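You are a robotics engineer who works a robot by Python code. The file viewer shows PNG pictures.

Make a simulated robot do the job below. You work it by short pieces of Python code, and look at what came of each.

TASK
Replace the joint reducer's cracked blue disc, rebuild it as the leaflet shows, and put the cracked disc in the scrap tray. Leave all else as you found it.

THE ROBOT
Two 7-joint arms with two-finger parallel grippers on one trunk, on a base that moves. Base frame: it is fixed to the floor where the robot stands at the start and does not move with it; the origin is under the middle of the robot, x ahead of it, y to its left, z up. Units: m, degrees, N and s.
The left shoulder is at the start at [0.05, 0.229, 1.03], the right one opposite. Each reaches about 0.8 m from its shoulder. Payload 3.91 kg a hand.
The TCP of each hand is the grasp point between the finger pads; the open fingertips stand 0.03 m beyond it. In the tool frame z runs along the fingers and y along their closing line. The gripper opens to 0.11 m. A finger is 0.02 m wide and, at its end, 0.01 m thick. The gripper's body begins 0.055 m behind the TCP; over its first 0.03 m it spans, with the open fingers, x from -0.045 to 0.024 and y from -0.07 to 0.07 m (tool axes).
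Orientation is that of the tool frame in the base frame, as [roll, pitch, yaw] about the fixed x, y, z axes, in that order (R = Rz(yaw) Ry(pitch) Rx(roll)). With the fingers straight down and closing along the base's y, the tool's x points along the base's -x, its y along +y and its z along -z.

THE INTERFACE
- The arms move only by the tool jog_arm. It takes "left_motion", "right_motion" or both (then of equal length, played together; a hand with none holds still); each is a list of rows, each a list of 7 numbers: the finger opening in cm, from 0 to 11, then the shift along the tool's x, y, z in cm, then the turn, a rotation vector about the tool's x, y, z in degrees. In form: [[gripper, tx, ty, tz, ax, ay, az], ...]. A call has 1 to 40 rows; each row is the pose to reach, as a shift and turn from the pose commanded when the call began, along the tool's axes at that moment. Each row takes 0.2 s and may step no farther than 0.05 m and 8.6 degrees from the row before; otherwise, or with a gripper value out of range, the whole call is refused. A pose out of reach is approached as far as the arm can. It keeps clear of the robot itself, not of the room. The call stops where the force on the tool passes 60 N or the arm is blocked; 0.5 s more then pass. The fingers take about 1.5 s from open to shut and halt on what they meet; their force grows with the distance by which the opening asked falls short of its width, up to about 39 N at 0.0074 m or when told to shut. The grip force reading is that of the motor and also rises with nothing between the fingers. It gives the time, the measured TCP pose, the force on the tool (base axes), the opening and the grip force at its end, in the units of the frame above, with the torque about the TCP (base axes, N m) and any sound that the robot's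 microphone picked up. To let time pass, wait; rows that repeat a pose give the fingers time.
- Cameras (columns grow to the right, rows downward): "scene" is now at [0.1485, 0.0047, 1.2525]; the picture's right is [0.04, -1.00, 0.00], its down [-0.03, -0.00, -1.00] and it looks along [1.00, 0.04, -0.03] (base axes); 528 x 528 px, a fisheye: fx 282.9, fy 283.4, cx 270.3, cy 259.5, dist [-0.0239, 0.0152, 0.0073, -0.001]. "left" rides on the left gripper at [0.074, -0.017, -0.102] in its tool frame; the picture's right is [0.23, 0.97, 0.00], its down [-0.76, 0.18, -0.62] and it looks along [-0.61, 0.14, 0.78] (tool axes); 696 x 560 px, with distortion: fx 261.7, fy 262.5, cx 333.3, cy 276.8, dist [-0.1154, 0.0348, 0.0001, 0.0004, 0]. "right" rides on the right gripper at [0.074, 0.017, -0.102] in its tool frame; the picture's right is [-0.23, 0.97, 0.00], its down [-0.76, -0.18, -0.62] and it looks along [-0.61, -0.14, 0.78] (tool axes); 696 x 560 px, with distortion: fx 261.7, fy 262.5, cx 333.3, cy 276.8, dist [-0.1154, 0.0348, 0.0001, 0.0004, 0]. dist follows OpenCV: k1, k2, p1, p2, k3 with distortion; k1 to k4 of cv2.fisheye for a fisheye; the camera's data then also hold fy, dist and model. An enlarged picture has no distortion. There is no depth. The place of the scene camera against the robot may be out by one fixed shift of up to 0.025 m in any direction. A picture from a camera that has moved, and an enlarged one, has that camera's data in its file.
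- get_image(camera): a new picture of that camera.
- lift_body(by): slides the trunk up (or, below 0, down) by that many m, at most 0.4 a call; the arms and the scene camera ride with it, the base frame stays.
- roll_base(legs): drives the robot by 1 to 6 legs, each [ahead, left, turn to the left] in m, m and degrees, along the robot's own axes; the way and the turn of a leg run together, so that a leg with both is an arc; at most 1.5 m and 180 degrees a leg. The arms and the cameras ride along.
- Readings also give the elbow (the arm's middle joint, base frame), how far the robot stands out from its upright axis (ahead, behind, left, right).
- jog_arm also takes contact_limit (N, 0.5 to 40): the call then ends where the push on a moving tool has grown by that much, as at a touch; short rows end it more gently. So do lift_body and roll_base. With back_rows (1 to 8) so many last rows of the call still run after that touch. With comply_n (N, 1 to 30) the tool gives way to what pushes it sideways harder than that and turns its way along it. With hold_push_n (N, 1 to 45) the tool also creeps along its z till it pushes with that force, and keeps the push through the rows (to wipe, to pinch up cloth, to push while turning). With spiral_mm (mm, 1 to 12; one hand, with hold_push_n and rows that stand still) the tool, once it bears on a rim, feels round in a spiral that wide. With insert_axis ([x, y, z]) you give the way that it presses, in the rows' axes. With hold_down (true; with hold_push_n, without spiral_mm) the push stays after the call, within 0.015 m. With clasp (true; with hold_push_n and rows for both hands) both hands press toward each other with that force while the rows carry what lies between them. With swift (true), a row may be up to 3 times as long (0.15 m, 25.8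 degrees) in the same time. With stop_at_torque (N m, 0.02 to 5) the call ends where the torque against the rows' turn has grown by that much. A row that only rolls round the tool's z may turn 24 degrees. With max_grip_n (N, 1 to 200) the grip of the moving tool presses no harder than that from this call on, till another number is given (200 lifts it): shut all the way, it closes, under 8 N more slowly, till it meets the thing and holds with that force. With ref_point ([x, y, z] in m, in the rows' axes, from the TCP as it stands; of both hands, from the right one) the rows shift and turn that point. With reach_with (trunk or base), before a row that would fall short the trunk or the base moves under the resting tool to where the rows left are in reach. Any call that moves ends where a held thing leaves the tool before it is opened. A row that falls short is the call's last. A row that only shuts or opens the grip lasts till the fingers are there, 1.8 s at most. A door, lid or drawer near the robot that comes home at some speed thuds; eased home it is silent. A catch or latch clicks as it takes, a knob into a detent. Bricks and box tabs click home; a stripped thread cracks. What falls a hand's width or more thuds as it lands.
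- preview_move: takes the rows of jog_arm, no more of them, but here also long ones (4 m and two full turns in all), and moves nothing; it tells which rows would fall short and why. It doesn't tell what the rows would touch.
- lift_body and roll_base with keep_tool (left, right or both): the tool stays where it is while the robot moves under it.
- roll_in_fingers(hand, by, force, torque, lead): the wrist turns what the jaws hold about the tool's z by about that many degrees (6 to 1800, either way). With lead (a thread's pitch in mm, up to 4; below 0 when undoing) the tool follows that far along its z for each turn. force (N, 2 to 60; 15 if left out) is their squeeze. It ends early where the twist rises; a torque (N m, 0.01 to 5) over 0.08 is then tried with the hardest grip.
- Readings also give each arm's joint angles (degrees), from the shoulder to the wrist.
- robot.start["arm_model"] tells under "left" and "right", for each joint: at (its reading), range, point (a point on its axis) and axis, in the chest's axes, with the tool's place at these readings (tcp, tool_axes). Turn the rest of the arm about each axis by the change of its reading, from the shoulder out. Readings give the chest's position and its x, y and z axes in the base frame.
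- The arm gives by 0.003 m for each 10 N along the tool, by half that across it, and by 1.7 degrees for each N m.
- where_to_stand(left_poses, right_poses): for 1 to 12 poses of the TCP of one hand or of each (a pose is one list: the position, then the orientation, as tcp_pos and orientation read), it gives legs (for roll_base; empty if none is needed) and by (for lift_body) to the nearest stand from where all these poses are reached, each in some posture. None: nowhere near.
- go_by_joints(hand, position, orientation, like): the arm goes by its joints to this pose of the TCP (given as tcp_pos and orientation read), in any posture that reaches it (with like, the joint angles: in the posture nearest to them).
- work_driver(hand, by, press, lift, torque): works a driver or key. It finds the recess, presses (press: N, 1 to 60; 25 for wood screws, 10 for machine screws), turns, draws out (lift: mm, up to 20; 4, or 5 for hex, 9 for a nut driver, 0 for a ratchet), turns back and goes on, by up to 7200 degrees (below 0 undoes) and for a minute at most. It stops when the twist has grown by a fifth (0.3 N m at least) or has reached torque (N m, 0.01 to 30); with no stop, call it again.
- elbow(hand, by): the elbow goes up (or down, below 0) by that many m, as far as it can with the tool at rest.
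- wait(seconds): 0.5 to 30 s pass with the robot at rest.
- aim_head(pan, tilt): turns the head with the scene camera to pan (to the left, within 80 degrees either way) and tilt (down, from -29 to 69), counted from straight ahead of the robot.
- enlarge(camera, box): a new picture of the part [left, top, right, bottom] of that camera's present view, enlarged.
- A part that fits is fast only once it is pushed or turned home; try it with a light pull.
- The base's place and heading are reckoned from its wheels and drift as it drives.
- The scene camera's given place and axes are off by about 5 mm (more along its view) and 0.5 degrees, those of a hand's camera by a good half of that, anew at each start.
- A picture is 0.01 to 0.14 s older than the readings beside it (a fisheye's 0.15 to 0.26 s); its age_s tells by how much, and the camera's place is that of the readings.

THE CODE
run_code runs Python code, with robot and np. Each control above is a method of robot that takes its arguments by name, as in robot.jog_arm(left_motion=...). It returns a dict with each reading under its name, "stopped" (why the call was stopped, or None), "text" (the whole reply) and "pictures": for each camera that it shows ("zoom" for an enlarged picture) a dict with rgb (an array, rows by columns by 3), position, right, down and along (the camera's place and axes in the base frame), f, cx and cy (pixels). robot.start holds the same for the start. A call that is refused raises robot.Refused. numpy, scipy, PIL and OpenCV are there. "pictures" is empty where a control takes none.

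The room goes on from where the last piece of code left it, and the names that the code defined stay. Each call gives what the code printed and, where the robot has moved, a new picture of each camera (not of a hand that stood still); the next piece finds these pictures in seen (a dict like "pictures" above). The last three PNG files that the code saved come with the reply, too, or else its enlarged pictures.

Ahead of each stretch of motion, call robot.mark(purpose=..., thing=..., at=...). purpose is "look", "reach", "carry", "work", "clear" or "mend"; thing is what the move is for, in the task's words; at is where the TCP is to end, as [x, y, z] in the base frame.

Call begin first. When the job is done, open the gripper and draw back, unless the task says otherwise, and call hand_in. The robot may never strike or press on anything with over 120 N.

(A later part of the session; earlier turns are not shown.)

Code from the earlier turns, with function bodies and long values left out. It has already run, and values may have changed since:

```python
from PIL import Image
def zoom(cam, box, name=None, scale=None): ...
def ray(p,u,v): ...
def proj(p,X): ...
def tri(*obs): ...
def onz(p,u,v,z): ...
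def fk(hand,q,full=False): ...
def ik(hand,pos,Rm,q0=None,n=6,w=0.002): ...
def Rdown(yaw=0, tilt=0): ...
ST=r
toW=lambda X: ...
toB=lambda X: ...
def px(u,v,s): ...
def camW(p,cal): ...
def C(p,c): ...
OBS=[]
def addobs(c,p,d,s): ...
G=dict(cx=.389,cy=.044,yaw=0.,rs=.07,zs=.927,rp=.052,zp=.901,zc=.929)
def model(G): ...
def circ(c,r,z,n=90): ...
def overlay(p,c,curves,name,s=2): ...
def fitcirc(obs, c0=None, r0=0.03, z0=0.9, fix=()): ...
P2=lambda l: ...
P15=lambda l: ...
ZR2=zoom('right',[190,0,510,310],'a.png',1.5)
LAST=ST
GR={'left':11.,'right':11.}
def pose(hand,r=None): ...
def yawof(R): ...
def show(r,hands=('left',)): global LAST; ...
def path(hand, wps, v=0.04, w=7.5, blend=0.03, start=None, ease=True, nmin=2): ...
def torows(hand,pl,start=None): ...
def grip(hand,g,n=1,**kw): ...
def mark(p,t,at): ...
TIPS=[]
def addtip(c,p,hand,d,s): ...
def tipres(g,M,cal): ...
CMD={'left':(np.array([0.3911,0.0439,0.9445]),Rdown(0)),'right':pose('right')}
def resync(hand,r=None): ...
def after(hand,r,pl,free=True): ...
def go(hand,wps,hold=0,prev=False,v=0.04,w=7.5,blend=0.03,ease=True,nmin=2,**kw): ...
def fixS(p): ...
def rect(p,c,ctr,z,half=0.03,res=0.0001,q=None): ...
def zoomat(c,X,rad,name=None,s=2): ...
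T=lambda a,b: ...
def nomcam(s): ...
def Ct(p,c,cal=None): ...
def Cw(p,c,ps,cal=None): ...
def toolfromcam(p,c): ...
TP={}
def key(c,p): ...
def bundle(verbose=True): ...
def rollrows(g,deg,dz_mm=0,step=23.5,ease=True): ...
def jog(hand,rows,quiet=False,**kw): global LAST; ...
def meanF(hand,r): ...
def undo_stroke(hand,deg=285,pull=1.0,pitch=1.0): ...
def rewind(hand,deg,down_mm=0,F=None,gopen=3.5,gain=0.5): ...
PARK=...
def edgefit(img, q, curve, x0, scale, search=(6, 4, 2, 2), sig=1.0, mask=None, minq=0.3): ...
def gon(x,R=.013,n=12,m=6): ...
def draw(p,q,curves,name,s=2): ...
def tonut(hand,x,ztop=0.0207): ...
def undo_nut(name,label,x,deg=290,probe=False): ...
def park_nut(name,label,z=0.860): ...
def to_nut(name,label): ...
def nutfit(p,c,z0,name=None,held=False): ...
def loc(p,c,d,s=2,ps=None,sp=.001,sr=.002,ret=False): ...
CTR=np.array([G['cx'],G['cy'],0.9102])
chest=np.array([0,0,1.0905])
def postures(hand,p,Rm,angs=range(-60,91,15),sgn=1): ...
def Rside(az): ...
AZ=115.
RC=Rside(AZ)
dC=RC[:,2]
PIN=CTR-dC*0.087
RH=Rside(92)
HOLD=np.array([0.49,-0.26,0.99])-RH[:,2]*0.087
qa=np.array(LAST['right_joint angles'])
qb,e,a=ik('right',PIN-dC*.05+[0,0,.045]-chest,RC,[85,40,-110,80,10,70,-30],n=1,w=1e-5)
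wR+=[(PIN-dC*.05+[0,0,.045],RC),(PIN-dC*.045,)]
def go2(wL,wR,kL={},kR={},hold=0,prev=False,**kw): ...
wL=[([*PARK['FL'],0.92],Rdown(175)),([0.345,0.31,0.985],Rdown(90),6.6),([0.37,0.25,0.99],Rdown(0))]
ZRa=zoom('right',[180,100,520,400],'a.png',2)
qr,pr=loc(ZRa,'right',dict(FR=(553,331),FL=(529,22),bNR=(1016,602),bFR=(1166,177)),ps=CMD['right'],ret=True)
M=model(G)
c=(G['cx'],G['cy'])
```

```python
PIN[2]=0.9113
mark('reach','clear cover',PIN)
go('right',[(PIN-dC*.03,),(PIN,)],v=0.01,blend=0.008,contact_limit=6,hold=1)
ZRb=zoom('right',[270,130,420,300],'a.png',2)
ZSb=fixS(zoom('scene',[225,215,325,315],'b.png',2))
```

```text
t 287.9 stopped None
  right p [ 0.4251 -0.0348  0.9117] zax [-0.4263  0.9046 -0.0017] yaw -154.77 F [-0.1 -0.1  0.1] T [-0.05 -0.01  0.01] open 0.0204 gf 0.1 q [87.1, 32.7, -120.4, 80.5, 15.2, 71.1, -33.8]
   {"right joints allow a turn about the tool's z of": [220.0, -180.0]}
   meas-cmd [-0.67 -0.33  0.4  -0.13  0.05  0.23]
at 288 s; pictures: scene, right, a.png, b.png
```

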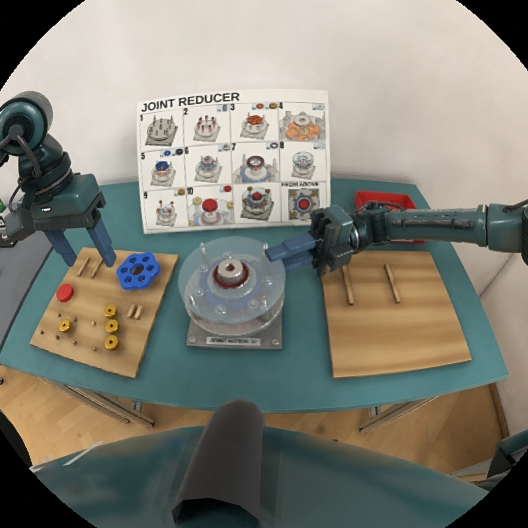

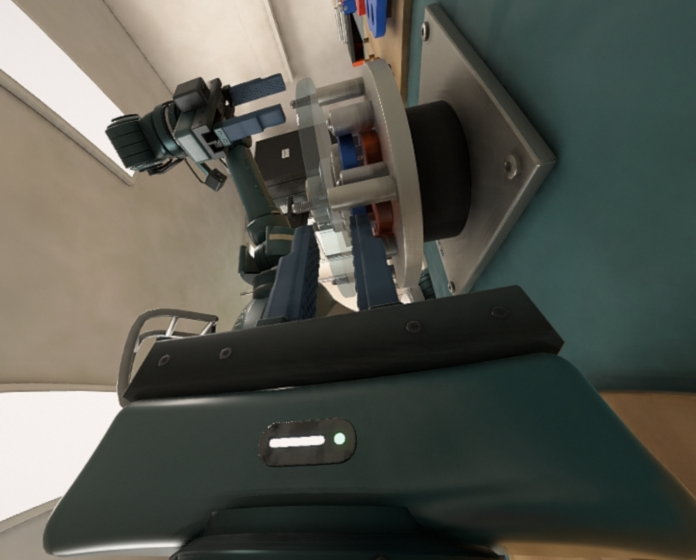

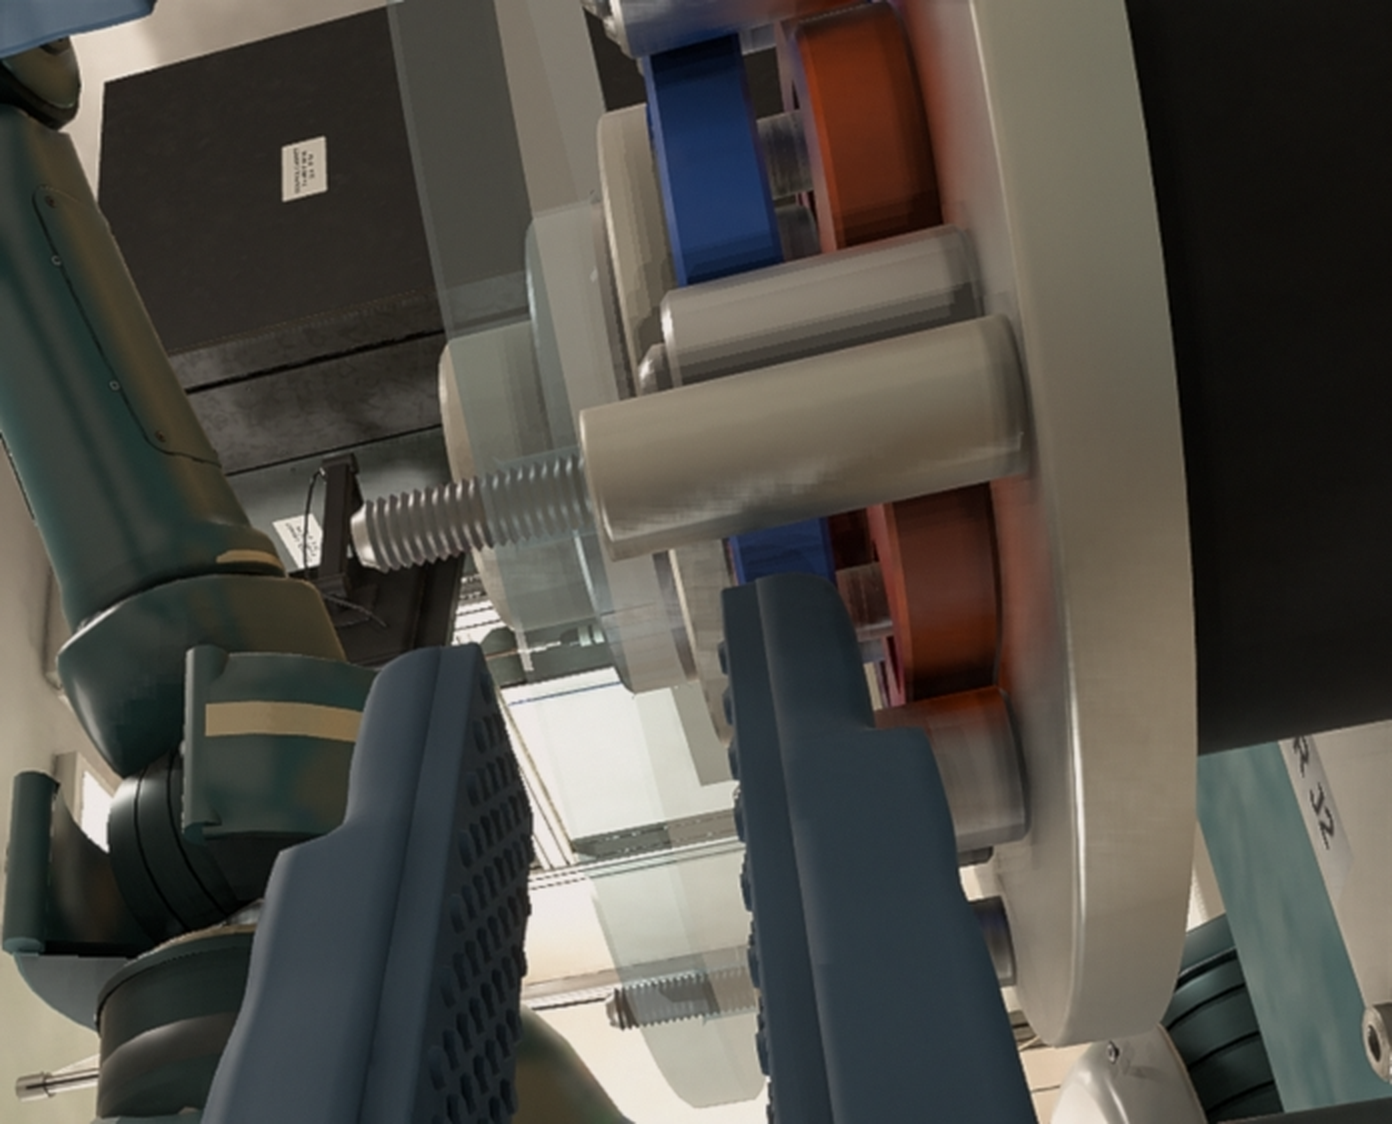

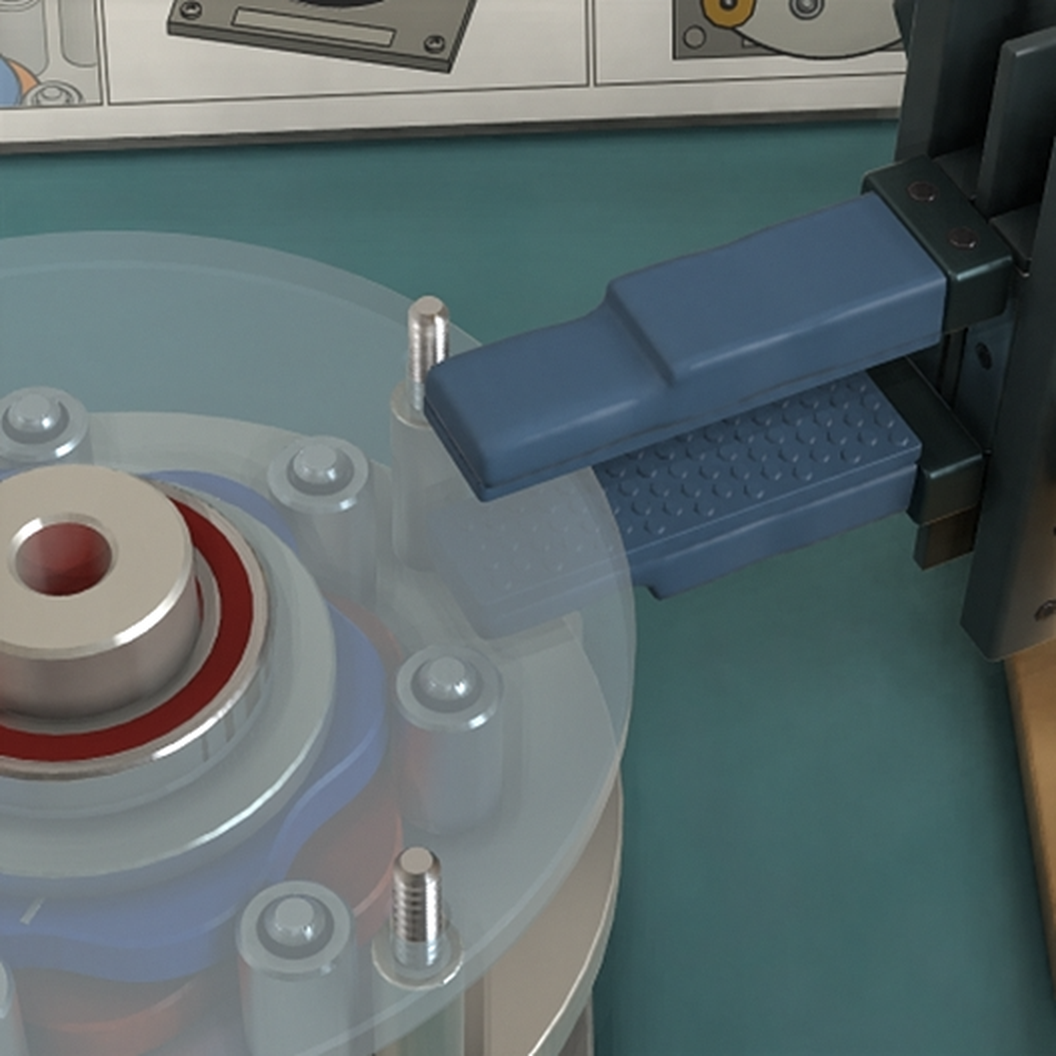

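```python
qt=Ct(ZRb,'right');Xs=RC.T@(M['FR']-PIN)
for nm,uv in dict(standofftop=(597,484),studtop=(354,542)).items():
    o,d=ray(qt,*px(*uv,2));s=((Xs-o)[[0,2]]@d[[0,2]])/(d[[0,2]]@d[[0,2]]);print(nm,o+s*d,Xs)
mark('reach','clear cover',PIN)
jog('right',[[0,0,0,0,0,0,0]]*4,max_grip_n=200)
ZRc=zoom('right',[270,130,420,300],'a.png',2);ZRc2=zoom('right',[270,50,440,320])
ZSc=fixS(zoom('scene',[172,228,292,348],'b.png',2))
```

```text
standofftop [0.0247 0.0036 0.0224] [ 0.0232 -0.0164  0.0218]
studtop [ 0.0244 -0.0169  0.0223] [ 0.0232 -0.0164  0.0218]
t 289.0 stopped None
  right p [ 0.4252 -0.0347  0.9121] zax [-0.4263  0.9046 -0.0017] yaw -154.77 F [ 0.1 -0.4  1.7] T [ 0.04 -0.02  0.01] open 0.0076 gf 39.0 q [87.2, 32.7, -120.4, 80.5, 15.3, 71.1, -33.8]
   {'left_mean force': [-0.04, -0.04, 0.02], 'right_mean force': [-0.12, -0.05, 0.88], "right joints allow a turn about the tool's z of": [220.0, -180.0]}
   meas-cmd [-0.65 -0.23  0.8  -0.13  0.05  0.23]
at 289 s; pictures: scene, right, a.png, b.png
```

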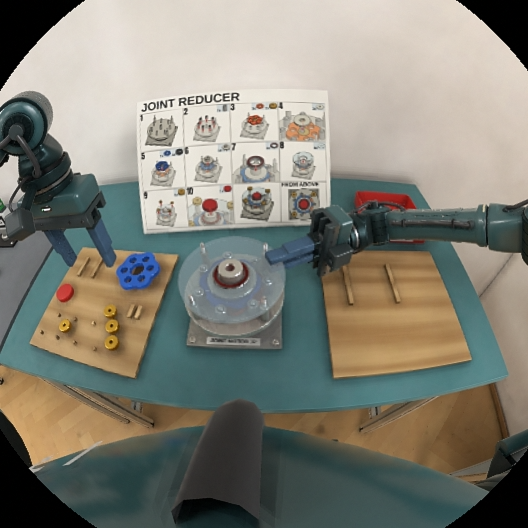

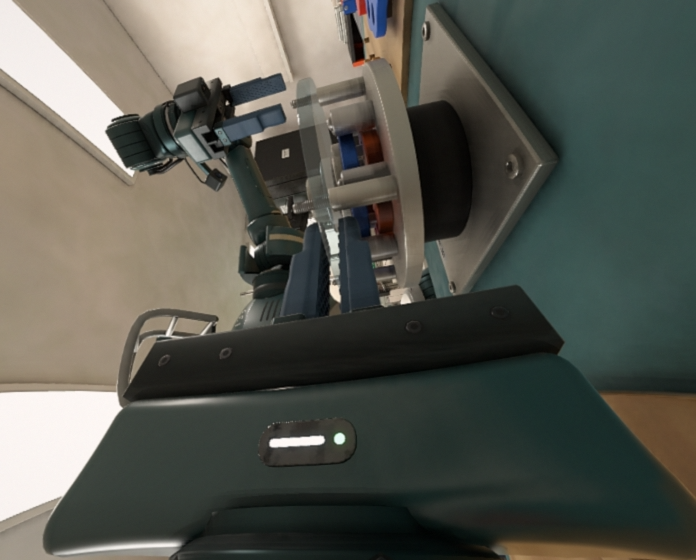

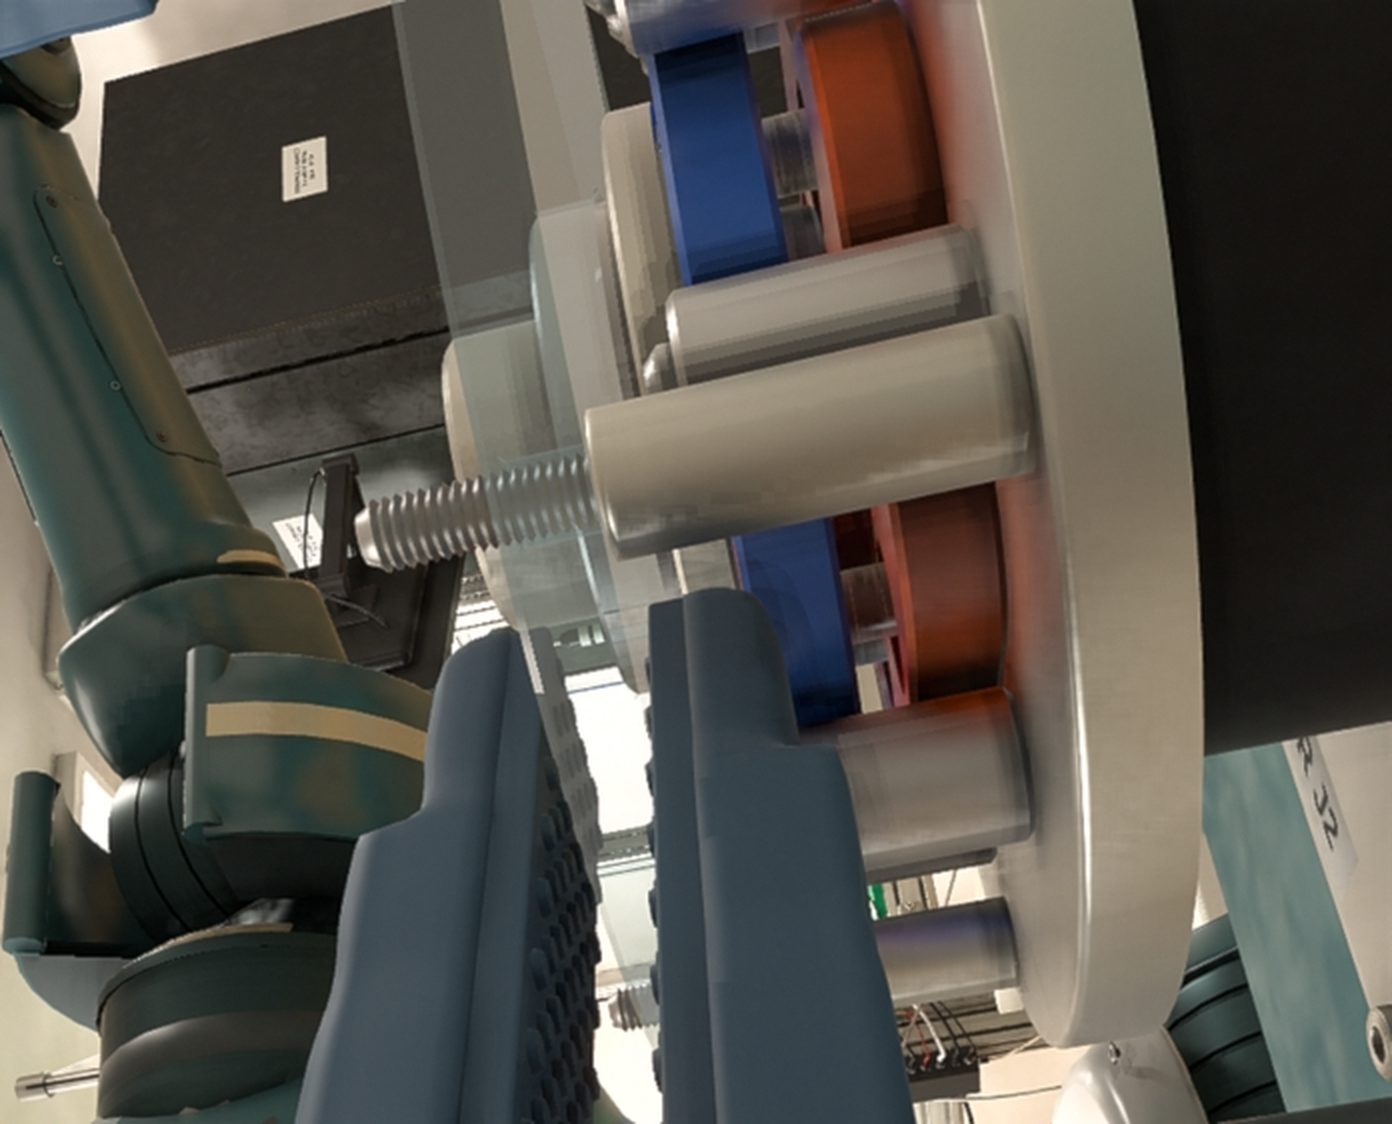

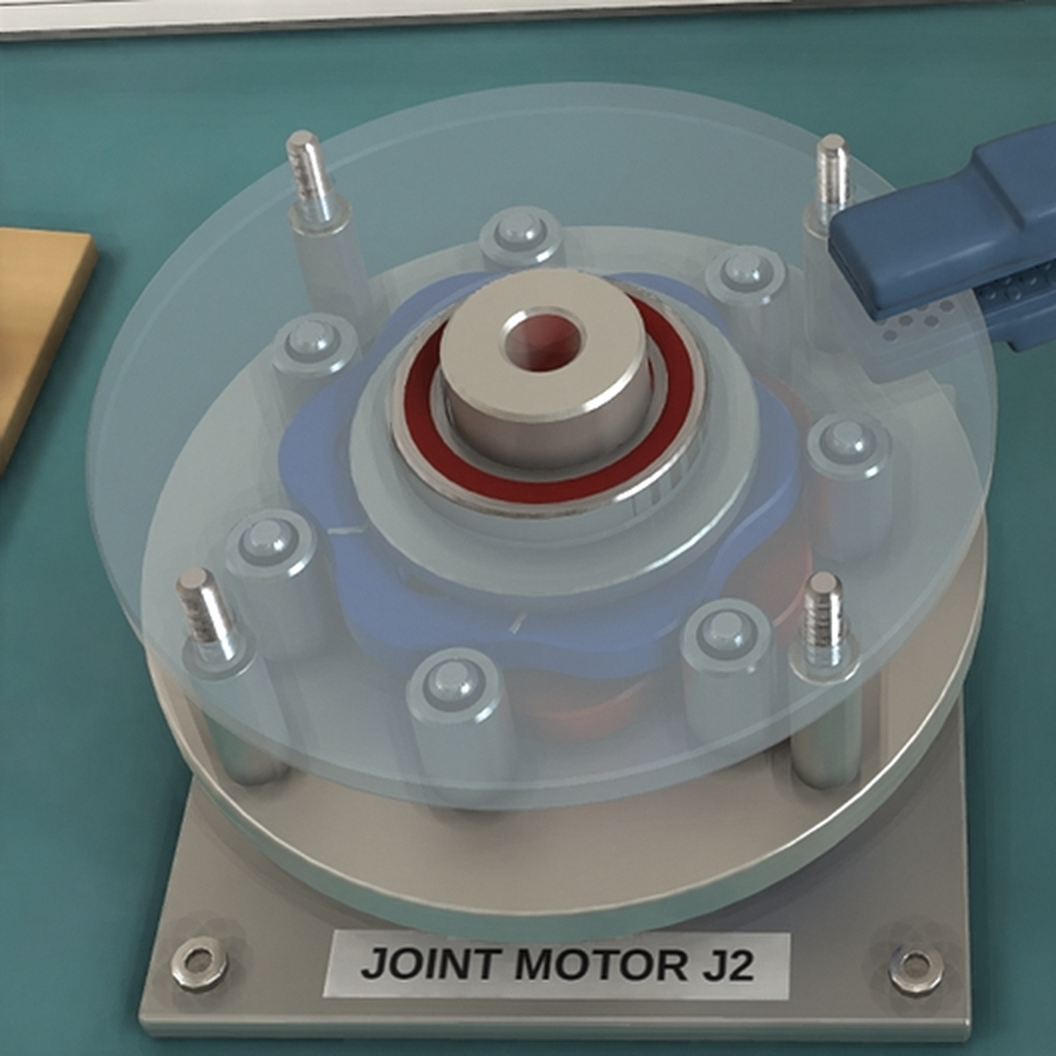

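```python
mark('carry','clear cover',PIN+[0,0,.028])
go('right',[(PIN+[0,0,.028],)],v=0.003,contact_limit=10,hold=2)
ZRd=zoom('right',[270,50,440,320],'a.png',2)
ZSd=fixS(zoom('scene',[172,215,292,335],'b.png',2))
ZLd=zoom('left',[0,40,220,290],'c.png',2)
```

```text
t 292.0 stopped None
  right p [ 0.4259 -0.0366  0.9398] zax [-0.4247  0.9053 -0.0017] yaw -154.87 F [-0.   0.3 -1.1] T [-0.15 -0.05  0.01] open 0.0076 gf 38.8 q [91.6, 34.0, -121.2, 83.7, 16.9, 70.3, -31.9]
   {'left_mean force': [-0.12, -0.14, -0.17], 'right_mean force': [-0.17, 0.34, -1.25], "right joints allow a turn about the tool's z of": [220.0, -190.0]}
   meas-cmd [ 0.04 -2.05  0.5  -0.05 -0.13  0.13]
at 292 s; pictures: scene, right, a.png, b.png, c.png
```

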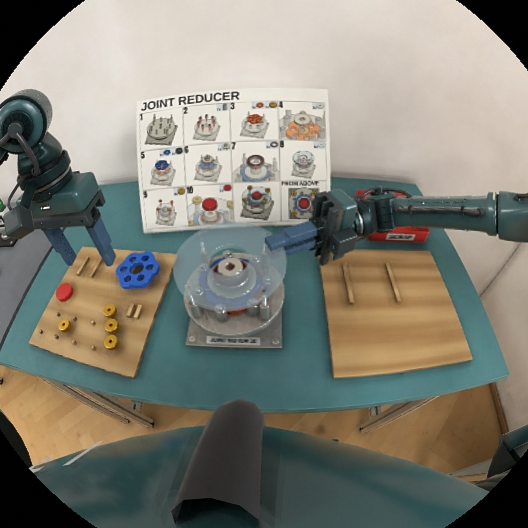

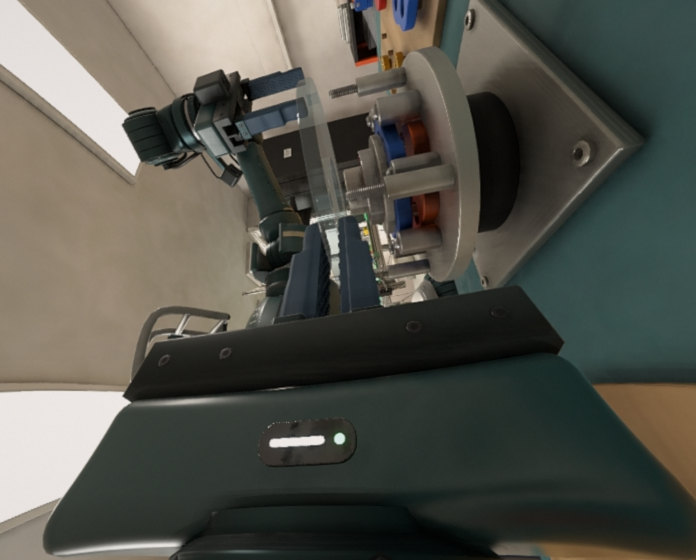

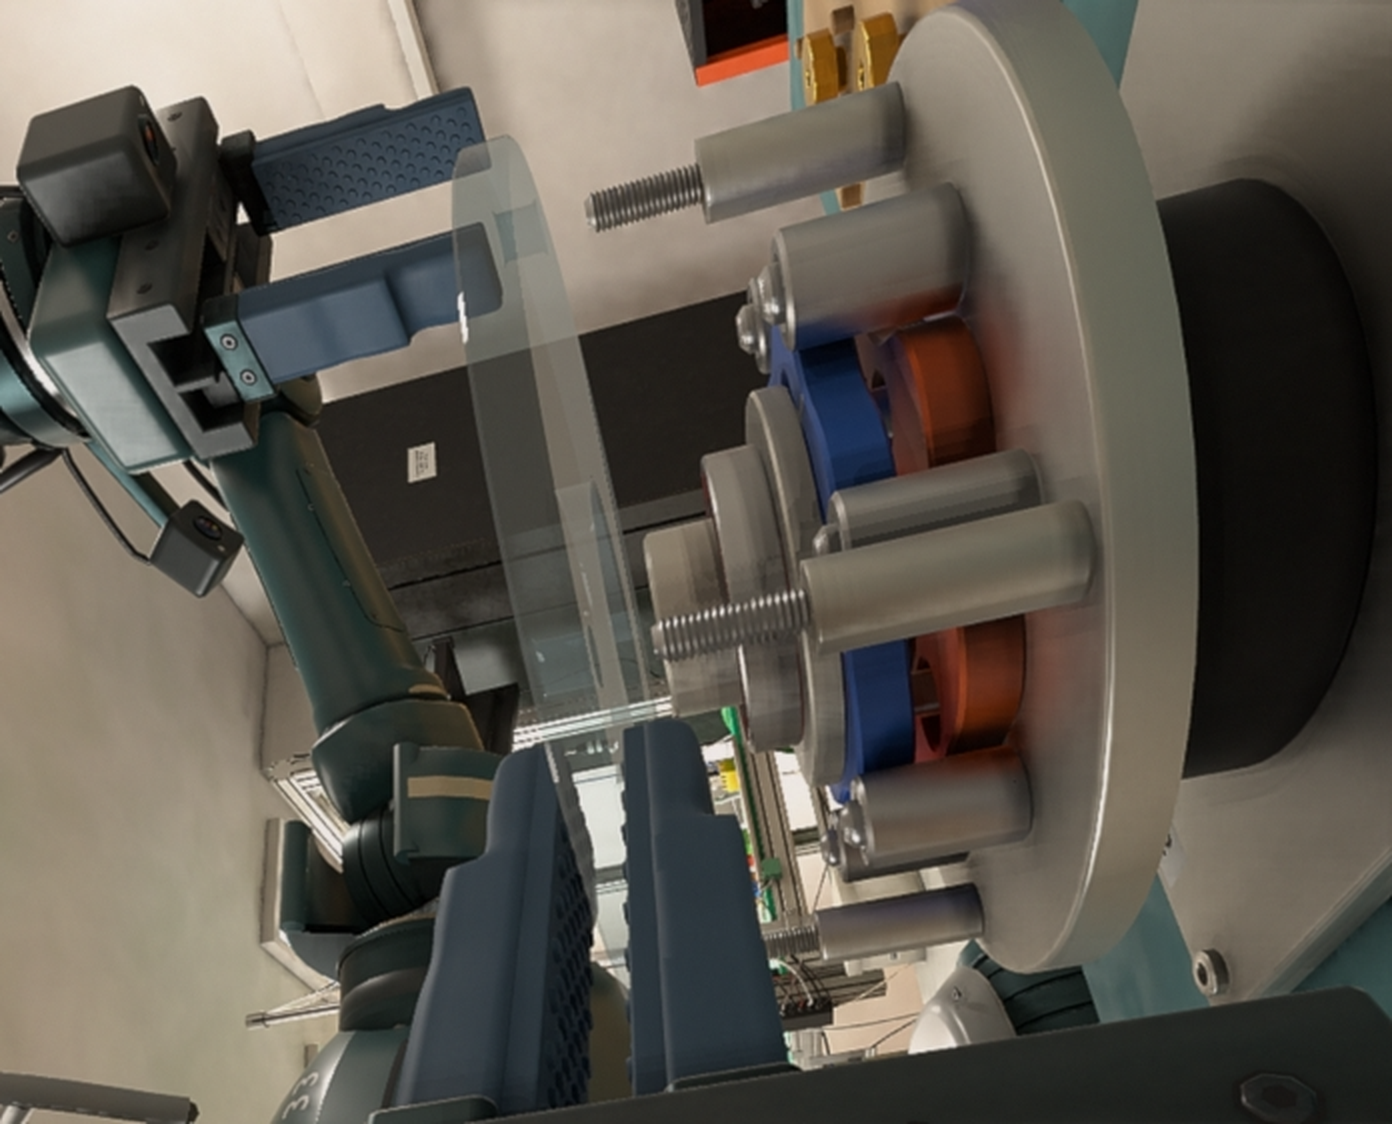

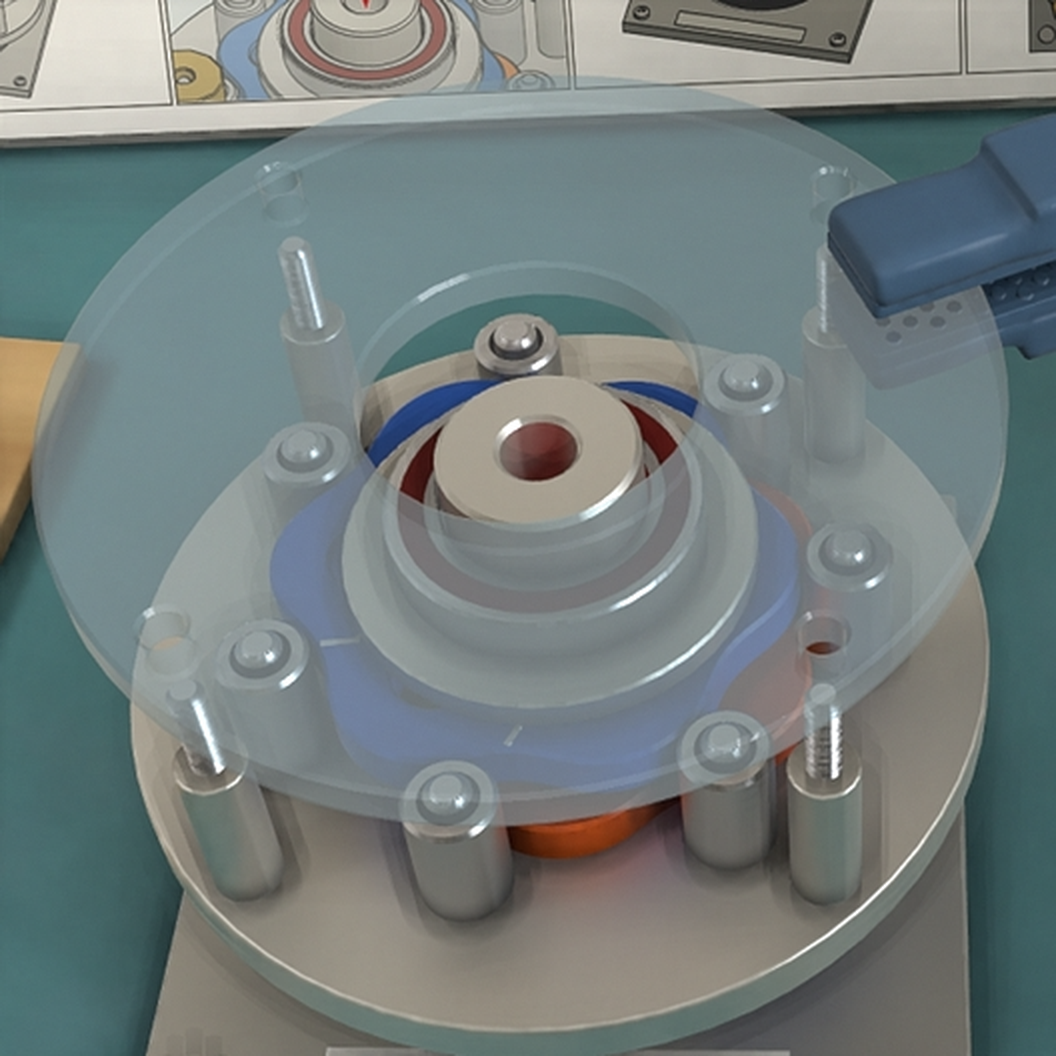

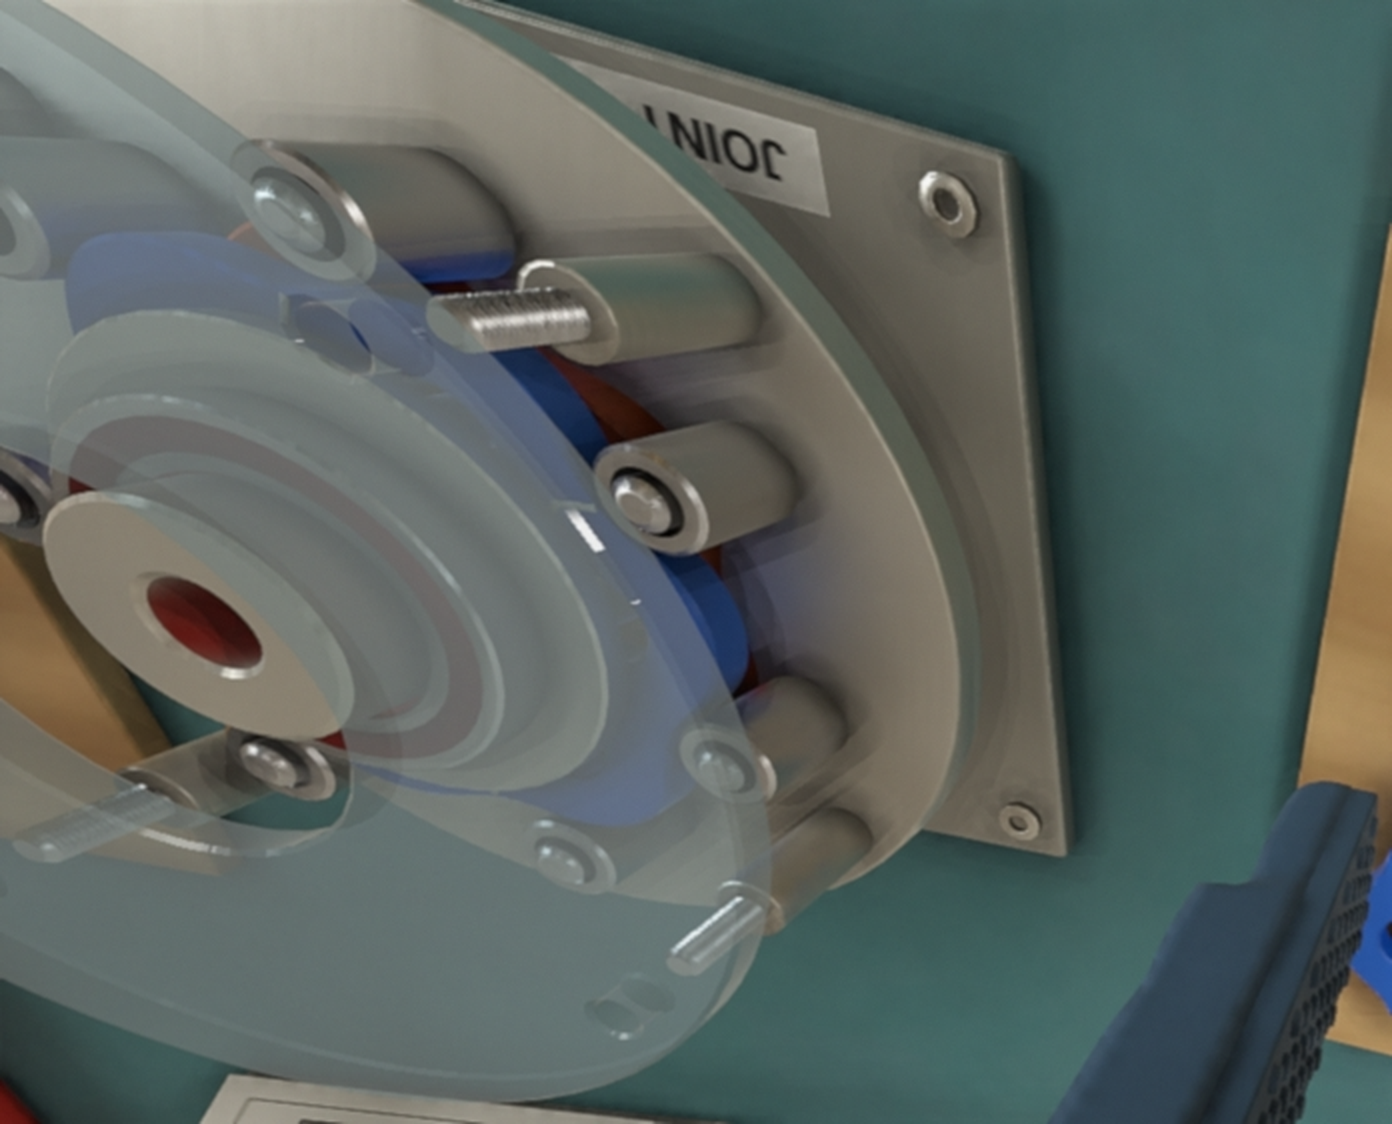

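```python
COVERUP=(CMD['right'][0].copy(),CMD['right'][1].copy());QR_UP=LAST['right_joint angles']
mark('carry','clear cover',HOLD)
wR=[(PIN+[0,0,.06],),(HOLD,RH)]
go('right',wR,prev=True,v=0.025)
go('right',wR,v=0.025)
print(toW(LAST['right_elbow']))
CC=np.array([0.3896,0.0448])
mark('reach','bearing',[*CC,0.937])
go('left',[([CC[0],CC[1]+0.02,0.99],),([*CC,0.968],)],hold=1,blend=0.02)
ZB1=zoom('left',[200,50,470,320],'a.png',2);PB1=CMD['left']
```

```text
16 every row is in reach
t 295.7 stopped None
  right p [ 0.4925 -0.347   0.9919] zax [-0.0354  0.9994 -0.0035] yaw -177.97 F [ 0.  -0.7 -0.9] T [-0.15 -0.03 -0.01] open 0.0076 gf 39.5 q [95.3, 59.5, -121.8, 57.3, 14.6, 97.7, -21.4]
   {"right joints allow a turn about the tool's z of": [200.0, -160.0]}
   meas-cmd [-0.55 -0.03  1.9  -0.2  -0.01  0.03]
[ 0.2206 -0.4875  1.0928]
t 297.6 stopped None
  left p [0.3895 0.0436 0.969 ] zax [ -0.1    0.3  -57.29] yaw -0.17 F [ 0.1 -0.8  0.1] T [ 0.03 -0.01  0.  ] open 0.0658 gf 0.2 q [112.3, 23.2, -102.1, 107.4, -71.1, 81.5, -99.5]
   {"left joints allow a turn about the tool's z of": [70.0, -300.0]}
   meas-cmd [-0.09 -1.2   1.    0.3   0.1  -0.17]
at 298 s; pictures: scene, right, left, a.png
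```

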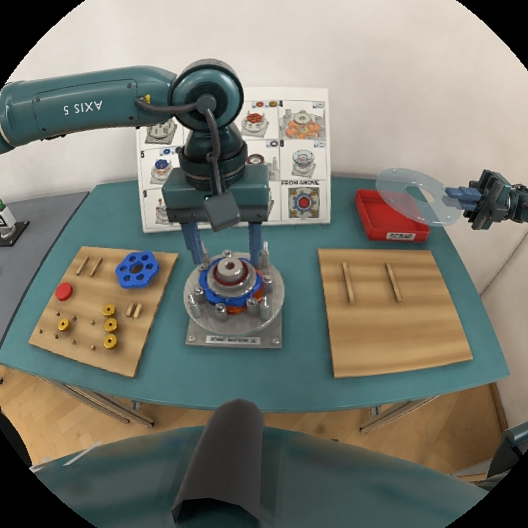

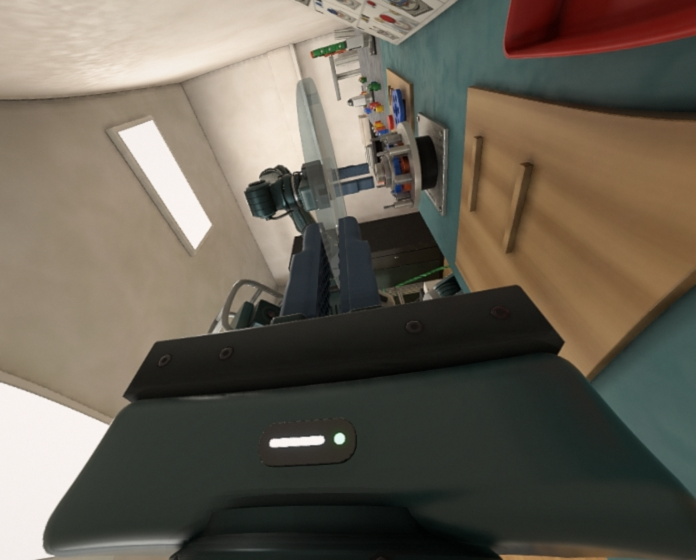

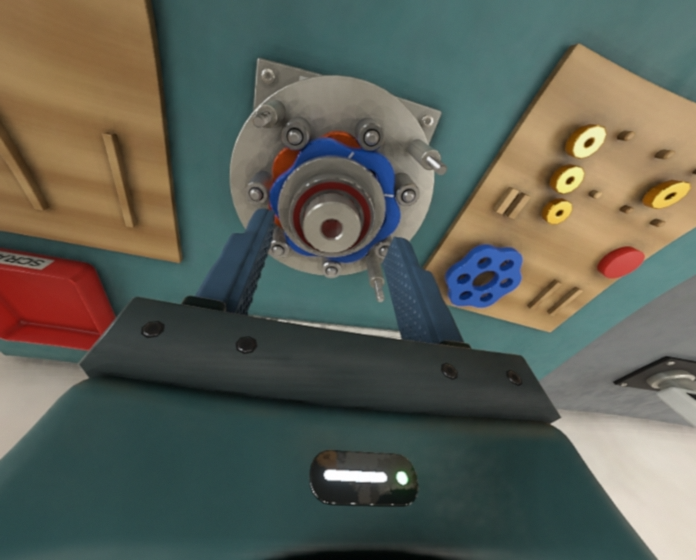

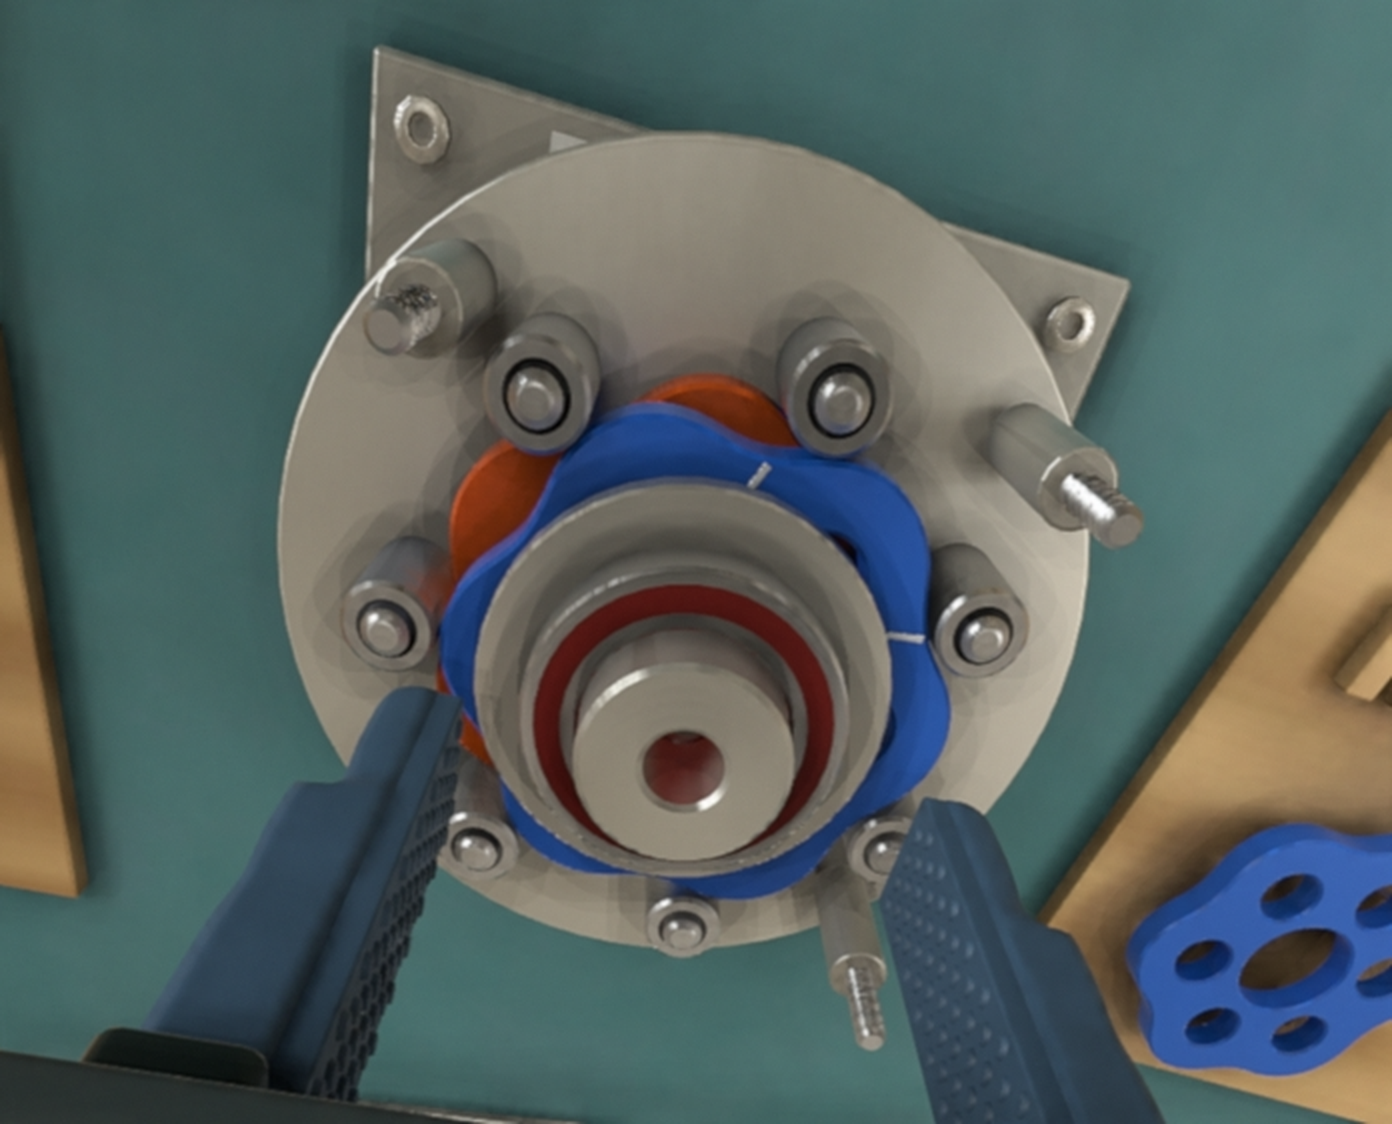

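```python
qb,pb=loc(ZB1,'left',dict(NR=(386,330),NL=(1125,526),FL=(870,1042),p6=(535,399),p5=(842,404),p4=(985,639),p2=(683,932),p1=(475,852),p0=(381,632),bNR=(421,128),bNL=(1070,323)),ps=PB1,ret=True)
print(pb[0],PB1[0])
def cfit(p,q,c0,r0,z,fixr=False,mask=None,search=(6,4,2,2)):
    if fixr: return edgefit(p['rgb'],q,lambda x:circ(x,r0,z,121)[:-1],c0[:2],.001,mask=mask,search=search)
    return edgefit(p['rgb'],q,lambda x:circ(x,x[2],z,121)[:-1],[*c0[:2],r0],.001,mask=mask,search=search)
c=(G['cx'],G['cy'])
h=cfit(ZB1,qb,c,.0175,.9262);print('hub',h)
rs=cfit(ZB1,qb,c,.0248,.9143,mask=lambda X:X[:,0]<c[0]+.008);print('red outer',rs)
ri=cfit(ZB1,qb,c,.0205,.9143,mask=lambda X:X[:,0]<c[0]+.004);print('red inner',ri)
fl=cfit(ZB1,qb,c,.036,.9042);print('flange',fl)
hh=cfit(ZB1,qb,c,.0065,.9262);print('hub hole',hh)
draw(ZB1,qb,[circ(h[0],h[0][2],.9262),circ(rs[0],rs[0][2],.9143),circ(fl[0],fl[0][2],.9042),circ(ri[0],ri[0][2],.9143)],'a.png')
Image.fromarray(rect(ZB1,'left',c,0.8987,0.065,0.000125,qb)).save('b.png')
```

```text
loc [ 0.05 -0.35  0.29] [ 0.16 -0.06 -0.06] maxres 1.5
[0.3896 0.0444 0.9683] [0.3896 0.0448 0.968 ]
hub (array([0.3899, 0.0441, 0.0175]), 0.25, 111)
red outer (array([0.3902, 0.0443, 0.0251]), 0.02, 71)
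red inner (array([0.3902, 0.0443, 0.0207]), 0.01, 65)
flange (array([0.3896, 0.044 , 0.0363]), 0.25, 116)
hub hole (array([0.3899, 0.0442, 0.0065]), 0.24, 120)
at 298 s; pictures: a.png, b.png
```

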